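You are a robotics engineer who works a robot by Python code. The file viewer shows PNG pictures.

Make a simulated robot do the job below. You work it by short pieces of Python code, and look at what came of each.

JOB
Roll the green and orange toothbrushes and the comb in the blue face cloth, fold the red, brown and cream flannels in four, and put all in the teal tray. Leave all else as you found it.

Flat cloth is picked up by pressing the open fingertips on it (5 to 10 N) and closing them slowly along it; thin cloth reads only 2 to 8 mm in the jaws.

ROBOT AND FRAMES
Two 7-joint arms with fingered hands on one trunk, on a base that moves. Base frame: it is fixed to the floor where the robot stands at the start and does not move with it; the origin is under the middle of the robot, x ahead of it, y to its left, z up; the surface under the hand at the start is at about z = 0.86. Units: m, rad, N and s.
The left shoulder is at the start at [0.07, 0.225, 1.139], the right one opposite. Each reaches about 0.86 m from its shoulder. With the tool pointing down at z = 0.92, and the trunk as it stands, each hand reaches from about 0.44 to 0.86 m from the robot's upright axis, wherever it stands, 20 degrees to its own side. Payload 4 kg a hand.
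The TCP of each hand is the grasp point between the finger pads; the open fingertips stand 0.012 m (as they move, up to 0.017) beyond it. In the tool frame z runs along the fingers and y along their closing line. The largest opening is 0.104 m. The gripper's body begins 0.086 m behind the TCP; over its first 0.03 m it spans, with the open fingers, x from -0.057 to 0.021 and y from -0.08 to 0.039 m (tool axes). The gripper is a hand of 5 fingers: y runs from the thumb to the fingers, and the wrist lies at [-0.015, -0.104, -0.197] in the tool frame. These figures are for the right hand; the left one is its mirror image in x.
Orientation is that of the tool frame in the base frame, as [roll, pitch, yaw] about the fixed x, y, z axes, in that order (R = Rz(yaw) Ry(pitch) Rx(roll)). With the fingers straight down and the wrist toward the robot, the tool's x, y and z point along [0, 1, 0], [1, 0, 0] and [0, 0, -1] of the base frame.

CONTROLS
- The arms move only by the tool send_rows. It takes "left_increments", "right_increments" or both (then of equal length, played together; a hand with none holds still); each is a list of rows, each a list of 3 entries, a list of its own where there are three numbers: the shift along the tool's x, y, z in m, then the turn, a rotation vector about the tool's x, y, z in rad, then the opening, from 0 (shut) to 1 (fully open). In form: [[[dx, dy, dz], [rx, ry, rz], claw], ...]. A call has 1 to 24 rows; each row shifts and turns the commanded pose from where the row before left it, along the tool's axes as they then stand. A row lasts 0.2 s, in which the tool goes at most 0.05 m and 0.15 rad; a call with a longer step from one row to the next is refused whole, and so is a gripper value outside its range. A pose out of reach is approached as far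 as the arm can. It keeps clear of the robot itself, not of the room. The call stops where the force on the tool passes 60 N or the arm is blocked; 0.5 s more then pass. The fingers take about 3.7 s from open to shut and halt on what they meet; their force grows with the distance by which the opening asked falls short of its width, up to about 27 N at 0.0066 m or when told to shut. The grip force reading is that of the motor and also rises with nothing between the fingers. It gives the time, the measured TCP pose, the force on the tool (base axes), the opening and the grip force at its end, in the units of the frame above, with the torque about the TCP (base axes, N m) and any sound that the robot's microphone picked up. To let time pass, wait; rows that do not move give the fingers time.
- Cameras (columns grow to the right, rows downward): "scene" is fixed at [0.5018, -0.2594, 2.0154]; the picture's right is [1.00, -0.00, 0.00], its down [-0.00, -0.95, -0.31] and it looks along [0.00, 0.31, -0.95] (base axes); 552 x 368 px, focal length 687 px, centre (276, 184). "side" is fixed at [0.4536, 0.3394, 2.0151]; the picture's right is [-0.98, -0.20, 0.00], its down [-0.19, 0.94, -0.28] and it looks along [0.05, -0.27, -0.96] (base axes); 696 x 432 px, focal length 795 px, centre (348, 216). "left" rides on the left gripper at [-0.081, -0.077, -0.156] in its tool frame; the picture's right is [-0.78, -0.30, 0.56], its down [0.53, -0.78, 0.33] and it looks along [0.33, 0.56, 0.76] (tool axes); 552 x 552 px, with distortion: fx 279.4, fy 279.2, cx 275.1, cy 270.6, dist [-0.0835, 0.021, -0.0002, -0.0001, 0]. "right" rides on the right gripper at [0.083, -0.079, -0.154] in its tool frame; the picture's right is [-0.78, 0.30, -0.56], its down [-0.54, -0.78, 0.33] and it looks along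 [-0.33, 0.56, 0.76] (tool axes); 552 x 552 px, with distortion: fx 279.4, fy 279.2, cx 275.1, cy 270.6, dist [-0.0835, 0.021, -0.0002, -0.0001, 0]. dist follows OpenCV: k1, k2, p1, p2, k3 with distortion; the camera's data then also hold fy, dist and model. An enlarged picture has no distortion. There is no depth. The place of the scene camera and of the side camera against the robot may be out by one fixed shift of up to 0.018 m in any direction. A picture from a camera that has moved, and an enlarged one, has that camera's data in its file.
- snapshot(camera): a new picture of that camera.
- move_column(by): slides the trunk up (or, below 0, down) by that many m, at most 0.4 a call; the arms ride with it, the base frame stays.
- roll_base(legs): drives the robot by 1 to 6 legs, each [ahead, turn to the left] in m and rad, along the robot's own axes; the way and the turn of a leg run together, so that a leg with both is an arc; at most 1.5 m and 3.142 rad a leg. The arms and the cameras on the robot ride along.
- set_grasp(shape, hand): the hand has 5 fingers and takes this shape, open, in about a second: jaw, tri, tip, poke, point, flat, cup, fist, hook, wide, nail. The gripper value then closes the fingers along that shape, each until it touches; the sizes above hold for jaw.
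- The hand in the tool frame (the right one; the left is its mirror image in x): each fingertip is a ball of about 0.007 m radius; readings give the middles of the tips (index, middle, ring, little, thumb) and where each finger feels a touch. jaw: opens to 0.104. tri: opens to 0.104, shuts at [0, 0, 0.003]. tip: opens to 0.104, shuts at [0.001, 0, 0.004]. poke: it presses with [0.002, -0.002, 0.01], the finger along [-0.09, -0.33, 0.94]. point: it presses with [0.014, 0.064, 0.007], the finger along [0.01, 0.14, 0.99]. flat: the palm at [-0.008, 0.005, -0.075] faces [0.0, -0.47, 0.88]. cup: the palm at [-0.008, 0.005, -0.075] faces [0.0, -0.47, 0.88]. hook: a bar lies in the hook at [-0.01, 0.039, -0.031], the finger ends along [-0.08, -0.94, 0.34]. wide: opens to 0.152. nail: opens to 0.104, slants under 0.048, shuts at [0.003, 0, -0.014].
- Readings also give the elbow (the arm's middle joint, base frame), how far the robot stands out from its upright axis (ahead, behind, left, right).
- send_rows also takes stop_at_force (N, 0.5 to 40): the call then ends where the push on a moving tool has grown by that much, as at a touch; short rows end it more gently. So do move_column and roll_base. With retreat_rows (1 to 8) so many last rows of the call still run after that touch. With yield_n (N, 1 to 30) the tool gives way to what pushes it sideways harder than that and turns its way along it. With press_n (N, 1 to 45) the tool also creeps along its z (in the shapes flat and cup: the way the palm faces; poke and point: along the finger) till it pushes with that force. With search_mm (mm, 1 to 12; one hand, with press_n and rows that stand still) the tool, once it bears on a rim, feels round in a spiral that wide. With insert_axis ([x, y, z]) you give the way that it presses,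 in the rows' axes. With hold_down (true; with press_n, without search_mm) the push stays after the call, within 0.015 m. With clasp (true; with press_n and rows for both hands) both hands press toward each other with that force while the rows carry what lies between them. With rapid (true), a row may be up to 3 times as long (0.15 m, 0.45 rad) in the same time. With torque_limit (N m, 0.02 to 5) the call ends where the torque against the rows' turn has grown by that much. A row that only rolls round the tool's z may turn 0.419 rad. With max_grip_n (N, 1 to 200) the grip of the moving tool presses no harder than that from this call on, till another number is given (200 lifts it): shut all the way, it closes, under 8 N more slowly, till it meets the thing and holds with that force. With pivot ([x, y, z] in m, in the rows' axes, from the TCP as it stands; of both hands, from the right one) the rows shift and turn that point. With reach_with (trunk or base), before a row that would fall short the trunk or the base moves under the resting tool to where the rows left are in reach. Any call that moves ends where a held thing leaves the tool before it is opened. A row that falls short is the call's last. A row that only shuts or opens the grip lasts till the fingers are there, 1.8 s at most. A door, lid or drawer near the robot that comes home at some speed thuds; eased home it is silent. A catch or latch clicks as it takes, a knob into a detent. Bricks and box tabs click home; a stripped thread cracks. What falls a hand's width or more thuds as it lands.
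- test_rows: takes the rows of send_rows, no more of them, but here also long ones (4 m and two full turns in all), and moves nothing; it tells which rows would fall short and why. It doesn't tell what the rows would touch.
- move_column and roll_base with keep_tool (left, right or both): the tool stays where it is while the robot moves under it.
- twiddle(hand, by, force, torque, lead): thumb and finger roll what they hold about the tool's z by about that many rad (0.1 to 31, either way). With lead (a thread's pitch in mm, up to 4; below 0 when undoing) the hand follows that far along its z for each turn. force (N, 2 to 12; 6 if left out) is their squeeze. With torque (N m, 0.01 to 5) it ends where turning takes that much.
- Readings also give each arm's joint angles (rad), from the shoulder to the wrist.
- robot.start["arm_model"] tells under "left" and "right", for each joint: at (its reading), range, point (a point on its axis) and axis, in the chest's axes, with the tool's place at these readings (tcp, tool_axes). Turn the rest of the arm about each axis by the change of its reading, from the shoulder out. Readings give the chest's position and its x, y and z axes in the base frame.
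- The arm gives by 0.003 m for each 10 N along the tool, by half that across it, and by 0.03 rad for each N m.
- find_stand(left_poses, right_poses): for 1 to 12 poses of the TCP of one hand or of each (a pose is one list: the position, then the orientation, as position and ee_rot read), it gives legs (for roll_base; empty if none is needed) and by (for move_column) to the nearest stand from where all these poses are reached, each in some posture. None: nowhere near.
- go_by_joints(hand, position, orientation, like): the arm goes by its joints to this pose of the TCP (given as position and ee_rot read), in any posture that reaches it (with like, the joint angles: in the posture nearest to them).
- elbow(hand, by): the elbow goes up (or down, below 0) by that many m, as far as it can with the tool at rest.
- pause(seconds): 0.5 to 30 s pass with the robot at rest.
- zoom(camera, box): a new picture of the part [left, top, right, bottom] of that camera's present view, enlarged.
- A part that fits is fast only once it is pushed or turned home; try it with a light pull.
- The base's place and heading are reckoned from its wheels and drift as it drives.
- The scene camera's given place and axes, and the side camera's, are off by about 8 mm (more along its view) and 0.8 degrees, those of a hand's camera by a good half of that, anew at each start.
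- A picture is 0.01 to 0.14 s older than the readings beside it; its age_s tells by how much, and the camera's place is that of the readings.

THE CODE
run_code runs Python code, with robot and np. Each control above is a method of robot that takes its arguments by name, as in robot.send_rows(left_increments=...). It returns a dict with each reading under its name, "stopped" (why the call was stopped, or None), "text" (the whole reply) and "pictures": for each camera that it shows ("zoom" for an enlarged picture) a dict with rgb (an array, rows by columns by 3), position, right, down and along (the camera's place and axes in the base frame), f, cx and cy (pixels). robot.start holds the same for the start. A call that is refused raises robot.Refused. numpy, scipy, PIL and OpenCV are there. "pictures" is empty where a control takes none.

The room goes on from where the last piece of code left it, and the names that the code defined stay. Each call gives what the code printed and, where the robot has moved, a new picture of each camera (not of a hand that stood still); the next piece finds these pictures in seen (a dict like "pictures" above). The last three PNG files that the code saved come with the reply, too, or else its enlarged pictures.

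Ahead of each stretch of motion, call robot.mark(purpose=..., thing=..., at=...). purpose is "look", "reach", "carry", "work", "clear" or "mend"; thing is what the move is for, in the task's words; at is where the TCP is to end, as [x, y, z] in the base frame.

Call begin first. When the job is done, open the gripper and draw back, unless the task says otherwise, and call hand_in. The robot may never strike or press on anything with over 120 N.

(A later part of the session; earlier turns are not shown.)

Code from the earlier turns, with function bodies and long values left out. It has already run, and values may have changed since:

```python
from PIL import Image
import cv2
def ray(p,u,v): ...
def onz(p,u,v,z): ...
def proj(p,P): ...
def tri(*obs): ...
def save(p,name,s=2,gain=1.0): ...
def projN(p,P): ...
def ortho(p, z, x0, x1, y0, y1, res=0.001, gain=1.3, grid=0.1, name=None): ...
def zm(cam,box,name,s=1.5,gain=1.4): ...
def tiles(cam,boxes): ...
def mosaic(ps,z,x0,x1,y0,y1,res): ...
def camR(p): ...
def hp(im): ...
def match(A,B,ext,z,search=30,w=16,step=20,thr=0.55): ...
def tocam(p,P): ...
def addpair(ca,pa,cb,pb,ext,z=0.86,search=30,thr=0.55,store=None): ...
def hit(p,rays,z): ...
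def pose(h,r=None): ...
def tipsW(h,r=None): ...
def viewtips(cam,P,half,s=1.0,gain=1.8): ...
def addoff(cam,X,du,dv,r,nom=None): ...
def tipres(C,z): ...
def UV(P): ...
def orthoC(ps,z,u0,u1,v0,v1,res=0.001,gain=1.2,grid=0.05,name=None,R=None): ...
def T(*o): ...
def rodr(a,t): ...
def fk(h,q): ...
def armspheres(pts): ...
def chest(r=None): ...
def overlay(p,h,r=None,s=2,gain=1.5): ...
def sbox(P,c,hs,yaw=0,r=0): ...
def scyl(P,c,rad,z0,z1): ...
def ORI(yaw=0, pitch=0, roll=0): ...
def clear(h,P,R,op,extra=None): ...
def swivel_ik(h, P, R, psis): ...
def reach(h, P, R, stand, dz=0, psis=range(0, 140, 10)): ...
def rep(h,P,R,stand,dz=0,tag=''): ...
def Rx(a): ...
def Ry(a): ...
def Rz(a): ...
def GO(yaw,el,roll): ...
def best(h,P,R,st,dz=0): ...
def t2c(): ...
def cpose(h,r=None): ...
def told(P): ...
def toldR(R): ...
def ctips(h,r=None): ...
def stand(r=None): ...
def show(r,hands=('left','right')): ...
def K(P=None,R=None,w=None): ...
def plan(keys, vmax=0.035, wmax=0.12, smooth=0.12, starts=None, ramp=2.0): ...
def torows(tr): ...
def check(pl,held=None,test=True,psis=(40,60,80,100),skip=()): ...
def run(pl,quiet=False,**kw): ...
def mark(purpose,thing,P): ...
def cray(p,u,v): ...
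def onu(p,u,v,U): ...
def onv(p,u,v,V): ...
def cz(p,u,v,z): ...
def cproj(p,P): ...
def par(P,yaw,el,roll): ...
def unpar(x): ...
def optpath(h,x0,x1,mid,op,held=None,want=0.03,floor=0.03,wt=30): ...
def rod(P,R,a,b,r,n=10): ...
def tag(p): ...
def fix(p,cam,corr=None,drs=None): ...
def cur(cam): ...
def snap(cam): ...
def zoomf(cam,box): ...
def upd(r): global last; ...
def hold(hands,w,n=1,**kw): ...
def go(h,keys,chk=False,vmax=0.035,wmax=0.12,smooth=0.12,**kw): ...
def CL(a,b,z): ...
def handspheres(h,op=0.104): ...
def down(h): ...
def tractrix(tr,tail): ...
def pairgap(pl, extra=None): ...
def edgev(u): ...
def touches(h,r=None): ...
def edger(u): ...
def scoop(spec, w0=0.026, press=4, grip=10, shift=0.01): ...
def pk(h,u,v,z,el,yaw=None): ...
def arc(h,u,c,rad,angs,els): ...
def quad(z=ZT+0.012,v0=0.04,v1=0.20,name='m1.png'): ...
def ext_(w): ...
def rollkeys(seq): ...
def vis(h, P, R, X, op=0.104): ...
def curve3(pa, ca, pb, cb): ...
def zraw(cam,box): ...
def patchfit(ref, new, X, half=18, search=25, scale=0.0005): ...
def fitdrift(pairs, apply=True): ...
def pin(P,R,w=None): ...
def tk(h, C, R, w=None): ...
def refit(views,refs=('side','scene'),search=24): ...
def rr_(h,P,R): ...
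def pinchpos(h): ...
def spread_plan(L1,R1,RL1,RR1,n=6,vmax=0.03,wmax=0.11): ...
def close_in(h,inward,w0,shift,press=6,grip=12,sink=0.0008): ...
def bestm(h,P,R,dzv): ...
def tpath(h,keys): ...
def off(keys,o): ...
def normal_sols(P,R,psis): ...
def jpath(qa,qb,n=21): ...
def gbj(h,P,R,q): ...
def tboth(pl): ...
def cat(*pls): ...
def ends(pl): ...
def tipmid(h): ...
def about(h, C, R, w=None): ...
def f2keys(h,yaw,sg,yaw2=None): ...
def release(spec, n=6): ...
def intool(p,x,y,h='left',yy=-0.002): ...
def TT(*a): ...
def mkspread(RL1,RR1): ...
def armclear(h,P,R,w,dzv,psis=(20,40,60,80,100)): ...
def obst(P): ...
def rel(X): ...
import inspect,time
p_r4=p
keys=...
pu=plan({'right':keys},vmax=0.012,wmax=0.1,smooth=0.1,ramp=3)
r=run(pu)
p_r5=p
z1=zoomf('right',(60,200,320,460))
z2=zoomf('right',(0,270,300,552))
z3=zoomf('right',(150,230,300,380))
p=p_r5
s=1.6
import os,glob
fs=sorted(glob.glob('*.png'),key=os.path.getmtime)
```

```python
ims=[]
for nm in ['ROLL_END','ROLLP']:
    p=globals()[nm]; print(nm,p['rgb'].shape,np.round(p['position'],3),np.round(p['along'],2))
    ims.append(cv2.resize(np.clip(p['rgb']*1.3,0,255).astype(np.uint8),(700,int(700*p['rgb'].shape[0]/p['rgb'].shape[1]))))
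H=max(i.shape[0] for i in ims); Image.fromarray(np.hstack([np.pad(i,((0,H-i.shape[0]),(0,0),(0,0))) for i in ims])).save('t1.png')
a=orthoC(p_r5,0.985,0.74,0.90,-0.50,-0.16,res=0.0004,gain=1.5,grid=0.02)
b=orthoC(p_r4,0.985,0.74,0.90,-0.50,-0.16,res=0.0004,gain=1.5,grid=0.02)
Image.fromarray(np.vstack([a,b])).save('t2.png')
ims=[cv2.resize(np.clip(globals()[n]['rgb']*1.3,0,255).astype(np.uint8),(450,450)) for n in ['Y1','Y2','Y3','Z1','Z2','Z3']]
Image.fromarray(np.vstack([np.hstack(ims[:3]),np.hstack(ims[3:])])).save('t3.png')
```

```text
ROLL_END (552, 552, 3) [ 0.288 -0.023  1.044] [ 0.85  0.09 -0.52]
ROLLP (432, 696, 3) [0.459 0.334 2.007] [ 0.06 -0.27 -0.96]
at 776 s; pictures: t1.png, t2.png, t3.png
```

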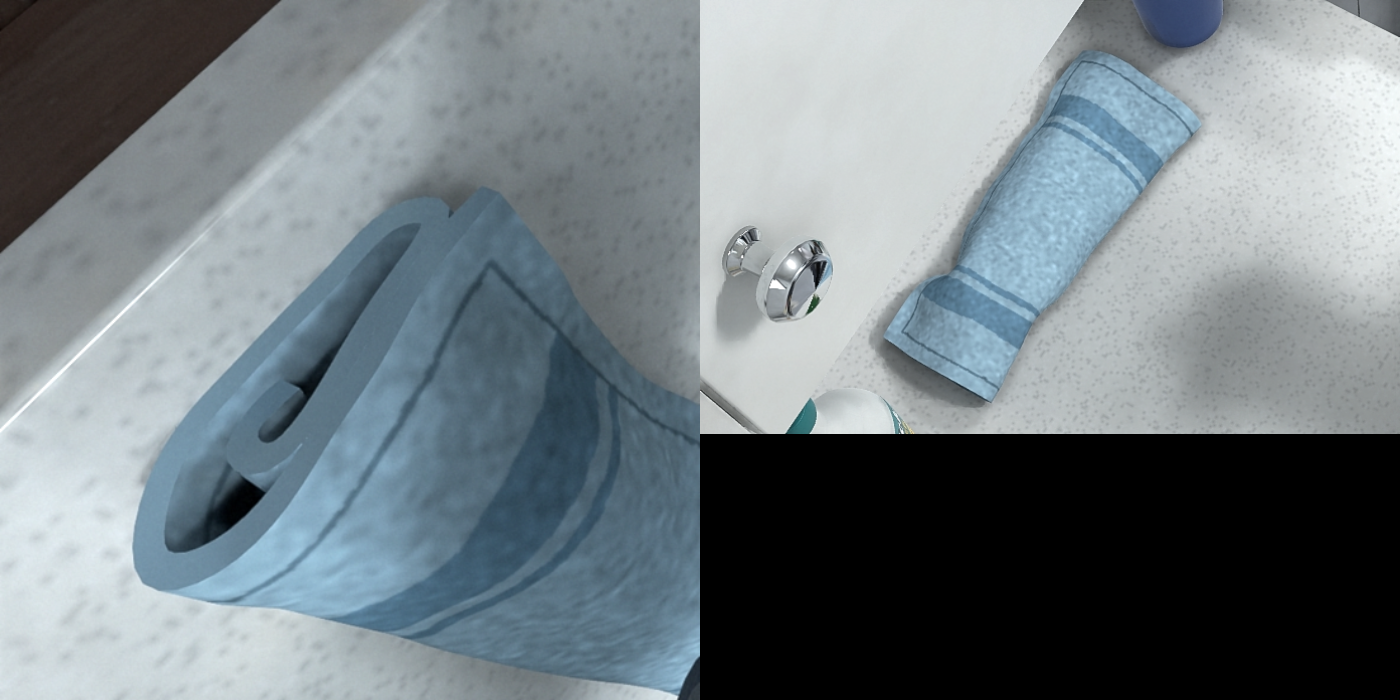

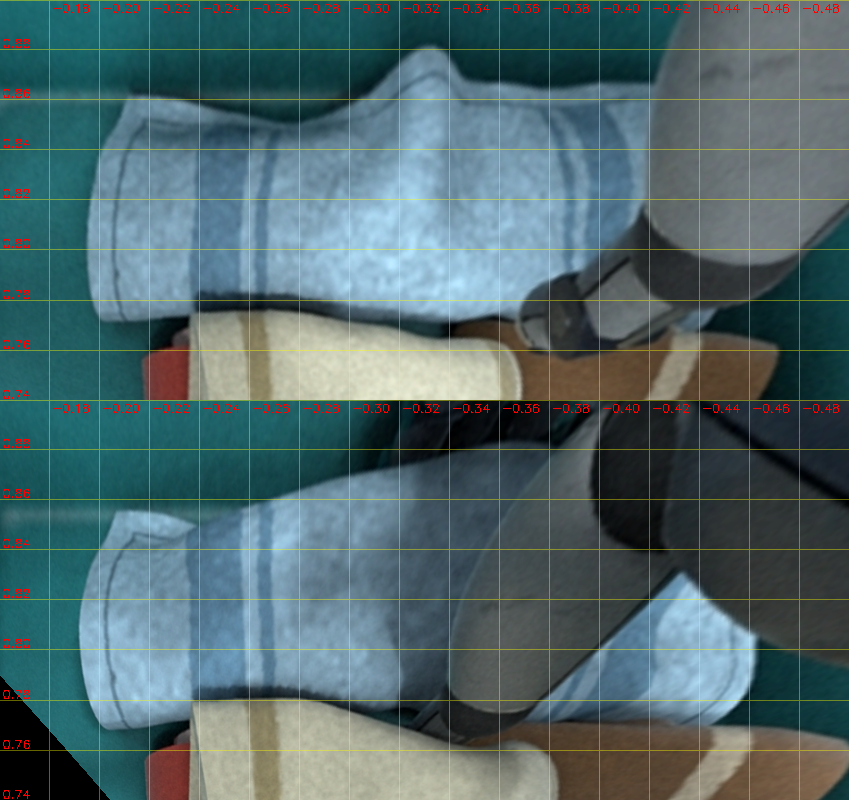

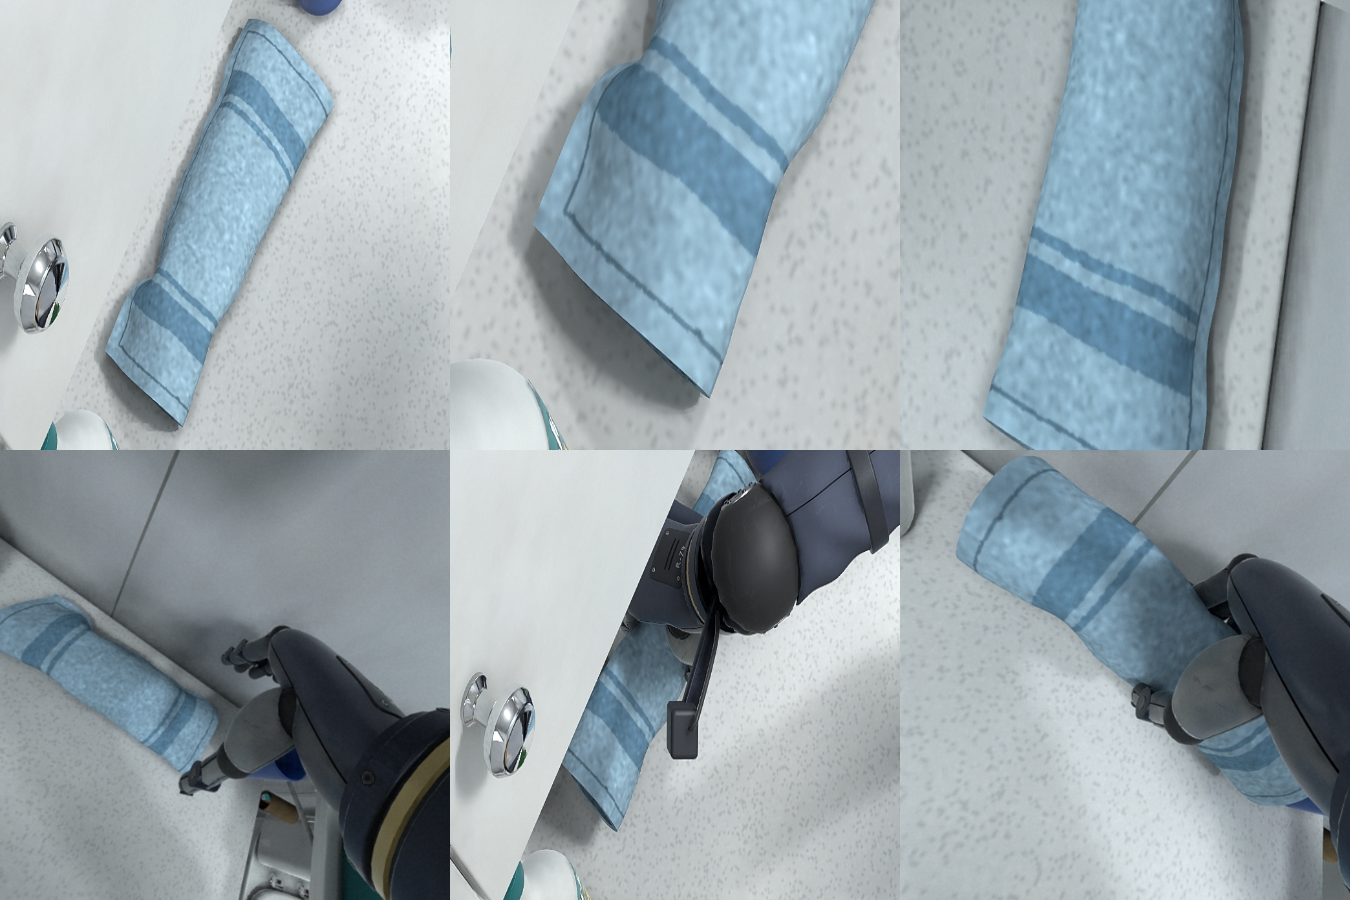

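```python
cp=np.array([0.083,-0.079,-0.154]); cr=np.array([-0.78,0.30,-0.56]); cd=np.array([-0.54,-0.78,0.33]); ca=np.array([-0.33,0.56,0.76])
def prj(P,R,X):
    d=(np.array(X)-P)@R-cp; x,y=d@cr/(d@ca),d@cd/(d@ca); r2=x*x+y*y; k=1-0.0835*r2+0.021*r2*r2
    return int(275+279*x*k),int(270+279*y*k)
pts=dict(rollR=(0.78,-0.455,0.97),rollRb=(0.86,-0.455,0.98),rollL=(0.78,-0.2,0.97),brownF=(0.66,-0.455,0.98),redF=(0.66,-0.215,0.99))
print(cpose('right')[0],{k:prj(*cpose('right'),v) for k,v in pts.items()})
for P in [(0.62,-0.33,1.15),(0.60,-0.36,1.17),(0.58,-0.38,1.19),(0.62,-0.38,1.2),(0.58,-0.33,1.19)]:
    for yaw,el in ((0,0),(-15,0),(-25,0),(-15,-10)):
        R=GO(yaw,el,0); Pn=np.array(P); c=Pn+R@cp
        # is the sight line to the roll's front edge above the near rim?
        X=np.array(pts['rollR']); zr=c[2]+(X[2]-c[2])*(0.638-c[0])/(X[0]-c[0])
        print(P,yaw,el,c.round(2),round(zr,3),{k:prj(Pn,R,v) for k,v in pts.items()})
```

```text
[ 0.7745 -0.3219  1.1069] {'rollR': (290, 403), 'rollRb': (310, 343), 'rollL': (88, 281), 'brownF': (266, 528), 'redF': (-14, 426)}
(0.62, -0.33, 1.15) 0 0 [ 0.54 -0.25  1.3 ] 1.168 {'rollR': (303, 292), 'rollRb': (318, 253), 'rollL': (163, 195), 'brownF': (286, 361), 'redF': (122, 264)}
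(0.62, -0.33, 1.15) -15 0 [ 0.57 -0.23  1.3 ] 1.191 {'rollR': (286, 264), 'rollRb': (293, 221), 'rollL': (120, 197), 'brownF': (285, 336), 'redF': (98, 284)}
(0.62, -0.33, 1.15) -25 0 [ 0.58 -0.22  1.3 ] 1.211 {'rollR': (272, 247), 'rollRb': (273, 202), 'rollL': (90, 204), 'brownF': (281, 320), 'redF': (85, 301)}
(0.62, -0.33, 1.15) -15 -10 [ 0.59 -0.24  1.32] 1.231 {'rollR': (304, 242), 'rollRb': (314, 198), 'rollL': (137, 171), 'brownF': (296, 316), 'redF': (115, 261)}
(0.6, -0.36, 1.17) 0 0 [ 0.52 -0.28  1.32] 1.164 {'rollR': (285, 276), 'rollRb': (301, 240), 'rollL': (148, 181), 'brownF': (266, 340), 'redF': (106, 242)}
(0.6, -0.36, 1.17) -15 0 [ 0.55 -0.26  1.32] 1.184 {'rollR': (266, 251), 'rollRb': (273, 211), 'rollL': (100, 183), 'brownF': (261, 320), 'redF': (74, 263)}
(0.6, -0.36, 1.17) -25 0 [ 0.56 -0.25  1.32] 1.202 {'rollR': (250, 237), 'rollRb': (251, 194), 'rollL': (65, 192), 'brownF': (255, 308), 'redF': (55, 283)}
(0.6, -0.36, 1.17) -15 -10 [ 0.57 -0.27  1.34] 1.22 {'rollR': (284, 228), 'rollRb': (295, 185), 'rollL': (118, 157), 'brownF': (274, 299), 'redF': (93, 240)}
(0.58, -0.38, 1.19) 0 0 [ 0.5  -0.3   1.34] 1.16 {'rollR': (273, 264), 'rollRb': (289, 230), 'rollL': (141, 172), 'brownF': (253, 324), 'redF': (100, 228)}
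(0.58, -0.38, 1.19) -15 0 [ 0.53 -0.28  1.34] 1.178 {'rollR': (251, 242), 'rollRb': (259, 203), 'rollL': (89, 174), 'brownF': (244, 307), 'redF': (62, 248)}
(0.58, -0.38, 1.19) -25 0 [ 0.54 -0.27  1.34] 1.195 {'rollR': (233, 229), 'rollRb': (236, 187), 'rollL': (51, 183), 'brownF': (236, 296), 'redF': (38, 268)}
(0.58, -0.38, 1.19) -15 -10 [ 0.55 -0.29  1.36] 1.21 {'rollR': (270, 217), 'rollRb': (281, 176), 'rollL': (108, 146), 'brownF': (258, 284), 'redF': (82, 223)}
(0.62, -0.38, 1.2) 0 0 [ 0.54 -0.3   1.35] 1.198 {'rollR': (263, 284), 'rollRb': (280, 248), 'rollL': (124, 192), 'brownF': (240, 349), 'redF': (78, 255)}
(0.62, -0.38, 1.2) -15 0 [ 0.57 -0.28  1.35] 1.224 {'rollR': (245, 264), 'rollRb': (254, 223), 'rollL': (76, 201), 'brownF': (237, 334), 'redF': (47, 283)}
(0.62, -0.38, 1.2) -25 0 [ 0.58 -0.27  1.35] 1.247 {'rollR': (230, 253), 'rollRb': (233, 209), 'rollL': (43, 214), 'brownF': (233, 324), 'redF': (30, 307)}
(0.62, -0.38, 1.2) -15 -10 [ 0.59 -0.29  1.37] 1.269 {'rollR': (262, 240), 'rollRb': (274, 197), 'rollL': (96, 174), 'brownF': (250, 310), 'redF': (69, 257)}
(0.58, -0.33, 1.19) 0 0 [ 0.5  -0.25  1.34] 1.16 {'rollR': (294, 279), 'rollRb': (308, 245), 'rollL': (170, 192), 'brownF': (278, 339), 'redF': (136, 250)}
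(0.58, -0.33, 1.19) -15 0 [ 0.53 -0.23  1.34] 1.178 {'rollR': (275, 252), 'rollRb': (281, 214), 'rollL': (126, 190), 'brownF': (272, 315), 'redF': (108, 263)}
(0.58, -0.33, 1.19) -25 0 [ 0.54 -0.22  1.34] 1.195 {'rollR': (259, 236), 'rollRb': (260, 195), 'rollL': (95, 194), 'brownF': (265, 300), 'redF': (91, 275)}
(0.58, -0.33, 1.19) -15 -10 [ 0.55 -0.24  1.36] 1.21 {'rollR': (294, 228), 'rollRb': (304, 188), 'rollL': (145, 162), 'brownF': (286, 293), 'redF': (126, 238)}
at 776 s; pictures: none, as the robot has not moved
```

```python
Pe=(0.575,-0.37,1.18); Re=GO(-25,-5,0)
print({k:prj(np.array(Pe),Re,v) for k,v in pts.items()})
pb=plan({'right':[K(Pe,Re,0.104)]},vmax=0.035,wmax=0.1,ramp=2.5)
check(pb)
t=robot.test_rows(right_increments=torows(pb['right']))['text']
if 'every row is in reach' in t:
    mark('clear','the teal tray',Pe)
    r=run(pb)
    p=fix(tag(robot.snapshot(camera='right')['pictures']['right']),'right'); save(p,'r6.png',1.6,1.3); p_r6=p
    z1=zoomf('right',(30,130,290,390)); save(z1,'z1.png',1.8,1.5)
```

```text
{'rollR': (251, 213), 'rollRb': (254, 169), 'rollL': (71, 164), 'brownF': (253, 281), 'redF': (61, 250)}
right 9 rows; hand {} low 0.2315 arm {} joint margin 0.55
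  test: every row is in reach
right fingertips at the last pose, as now bent (base frame): [[0.471, -0.551, 1.173], [0.459, -0.564, 1.173], [0.449, -0.576, 1.176], [0.44, -0.589, 1.189], [0.405, -0.5, 1.182]]
t 778.0 stopped: None
 right: P [ 0.5749 -0.3712  1.1811] yaw/el/roll -24.8 -5.2 0.1 F [1.3, -1.2, 0.0] w 0.0946 g 0.1 elbow [ 0.29 -0.51  1.22]
at 780 s; pictures: scene, right, side, r6.png, z1.png
```

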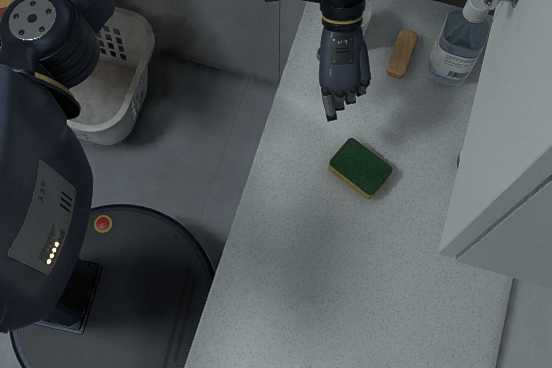

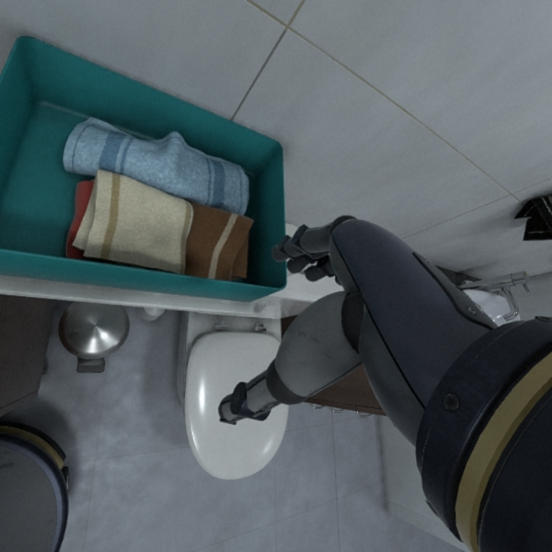

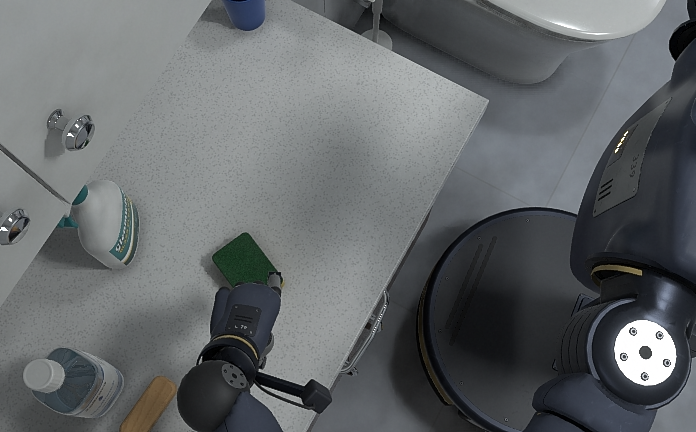

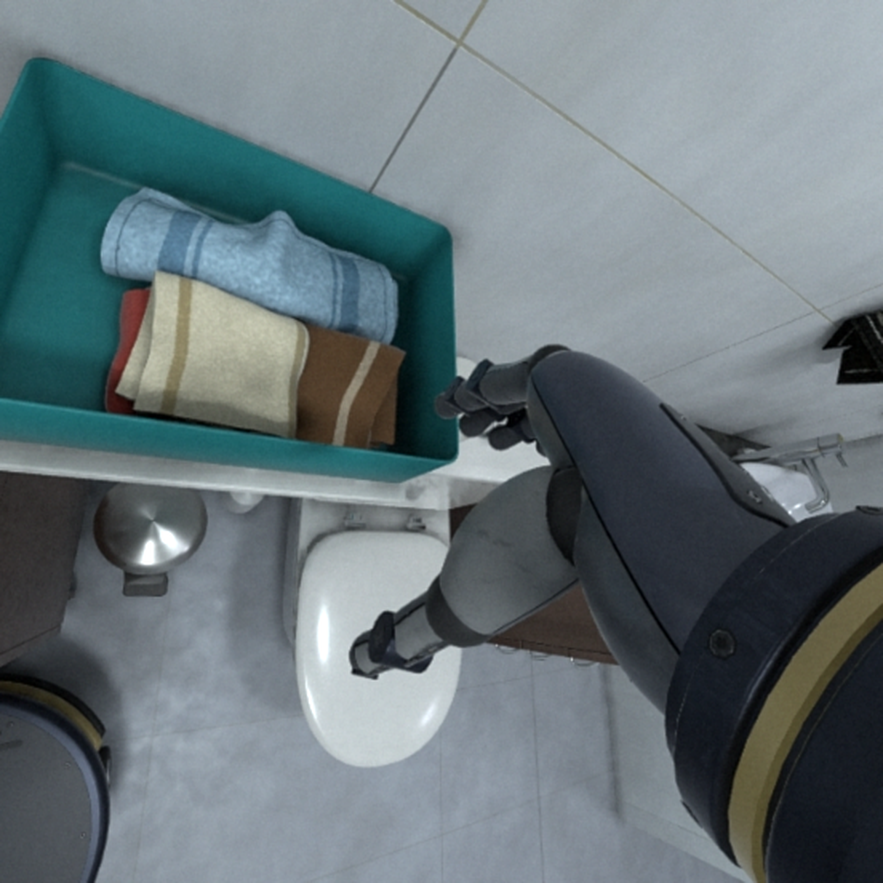

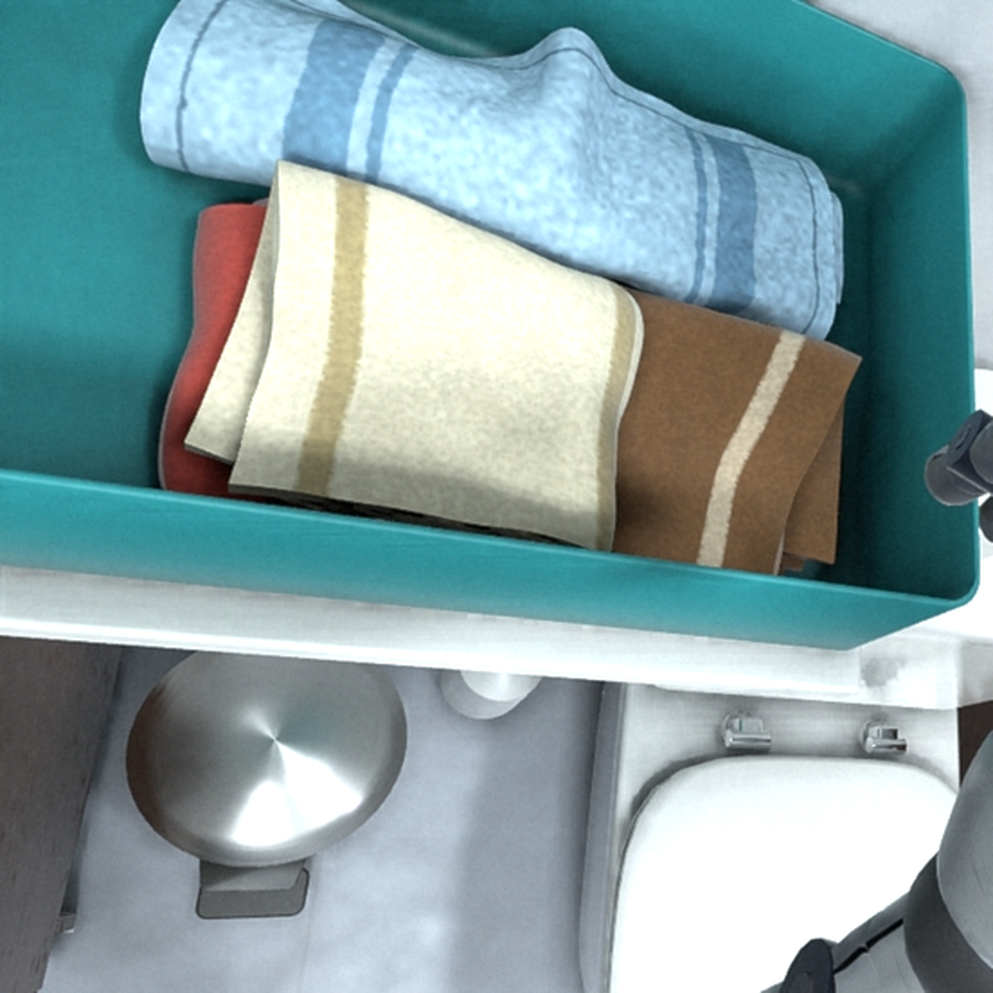

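```python
ims=[]
for c in ['scene','side']:
    a=robot.start['pictures'][c]['rgb']; b=robot.snapshot(camera=c)['pictures'][c]['rgb']
    im=np.hstack([a,b]); ims.append(cv2.resize(np.clip(im*1.25,0,255).astype(np.uint8),(1400,int(1400*im.shape[0]/im.shape[1]))))
Image.fromarray(np.vstack(ims)).save('t1.png')
pL=fix(tag(robot.snapshot(camera='left')['pictures']['left']),'left'); save(pL,'t2.png',1.6,1.3)
z1=zoomf('right',(45,70,265,290)); save(z1,'t3.png',1.9,1.4)
print(TT((p_r5,381,449),(p_r6,281,211)), TT((p_r5,236,370),(p_r6,145,188)), TT((p_r5,187,492),(p_r6,158,272)), TT((p_r5,474,681),(p_r6,405,351)))
for nm,(x,y) in dict(farL=(33,60),farR=(450,232),nearR=(456,458)).items(): print(nm,cz(p_r6,x/1.6,y/1.6,1.055).round(3))
```

```text
(array([ 0.8527, -0.3191,  1.0221]), [0.0, 0.0]) (array([ 0.8651, -0.212 ,  0.9795]), [0.0009, 0.0009]) (array([ 0.7634, -0.2388,  1.0145]), [0.0007, 0.0007]) (array([ 0.7508, -0.4464,  1.015 ]), [0.0006, 0.0006])
farL [ 0.871 -0.146  1.055]
farR [ 0.874 -0.475  1.055]
nearR [ 0.642 -0.474  1.055]
at 785 s; pictures: t1.png, t2.png, t3.png
```

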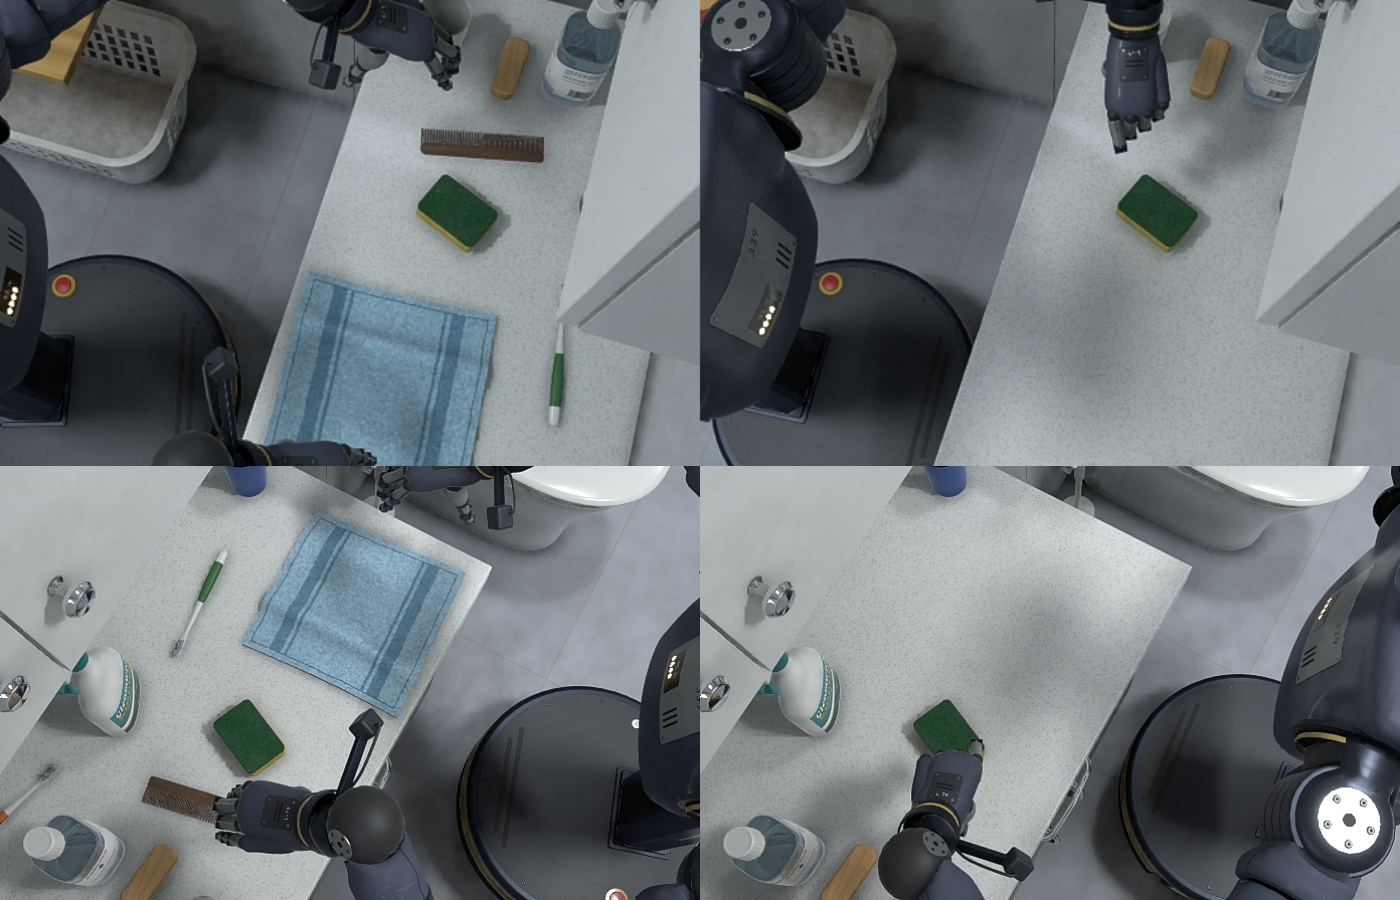

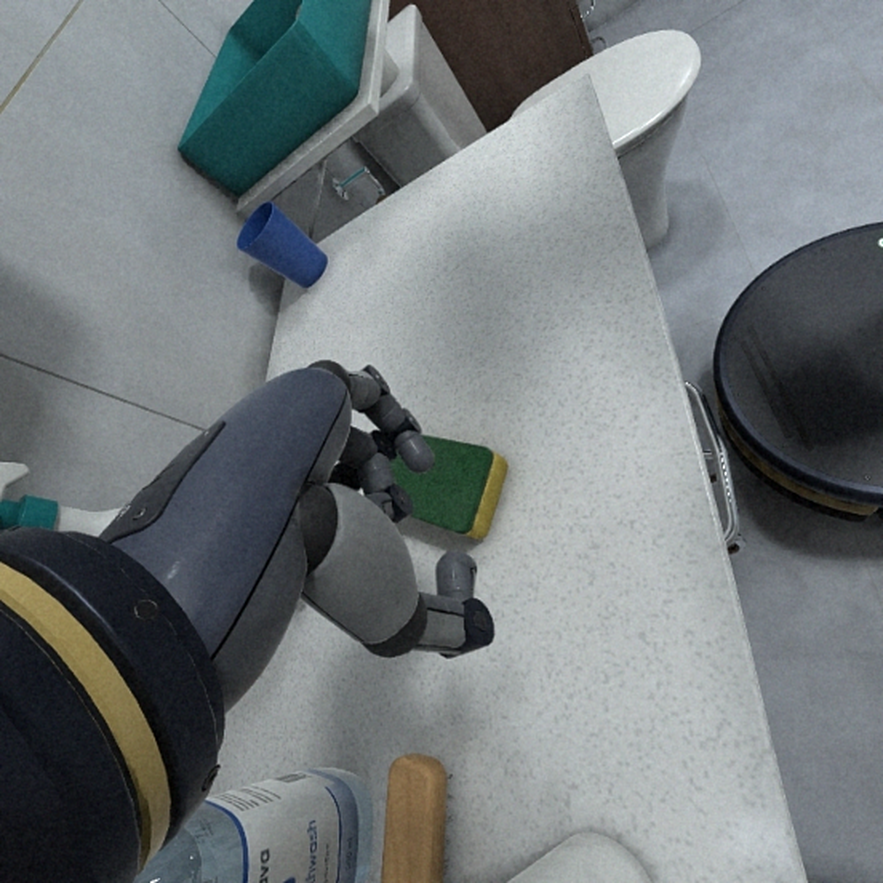

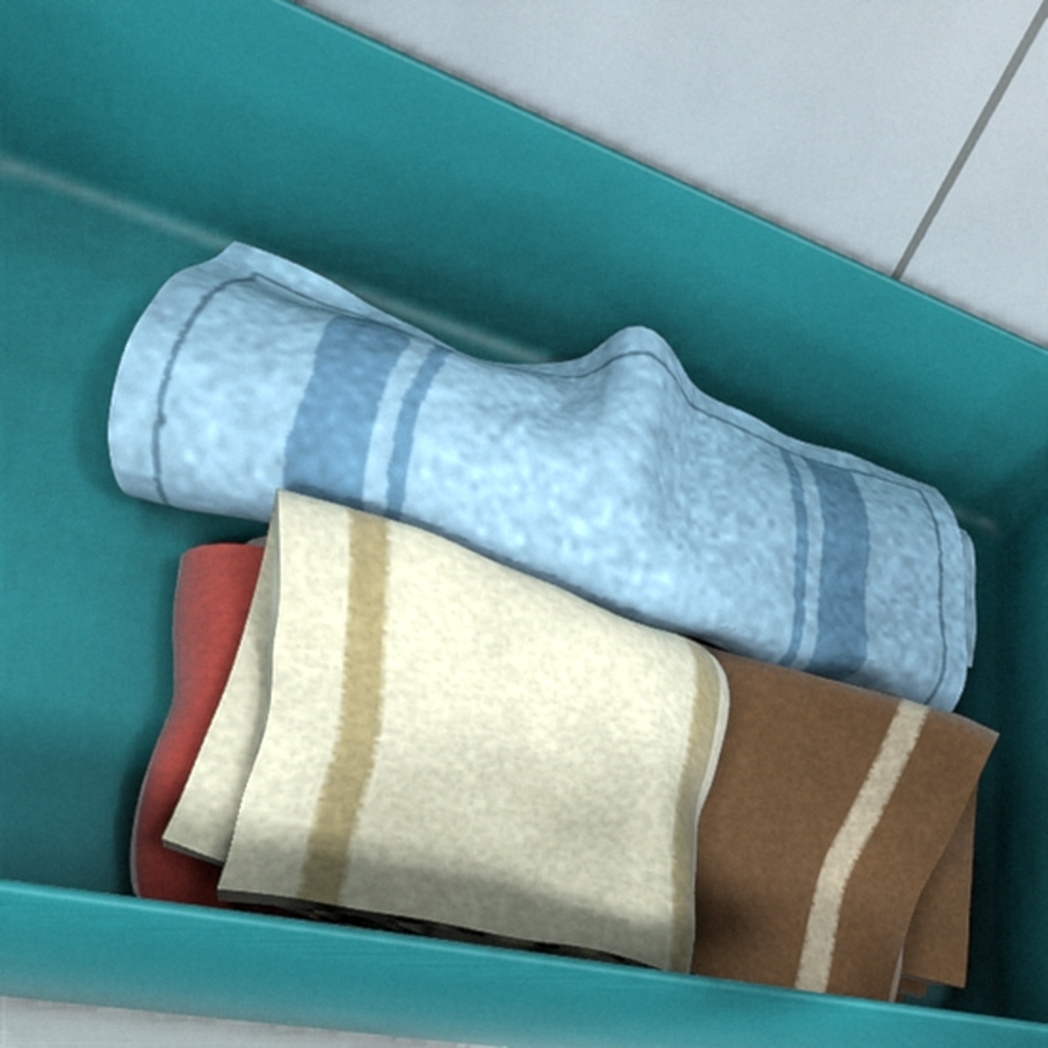

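Request:
hand_in()

```text
Handed in.
```

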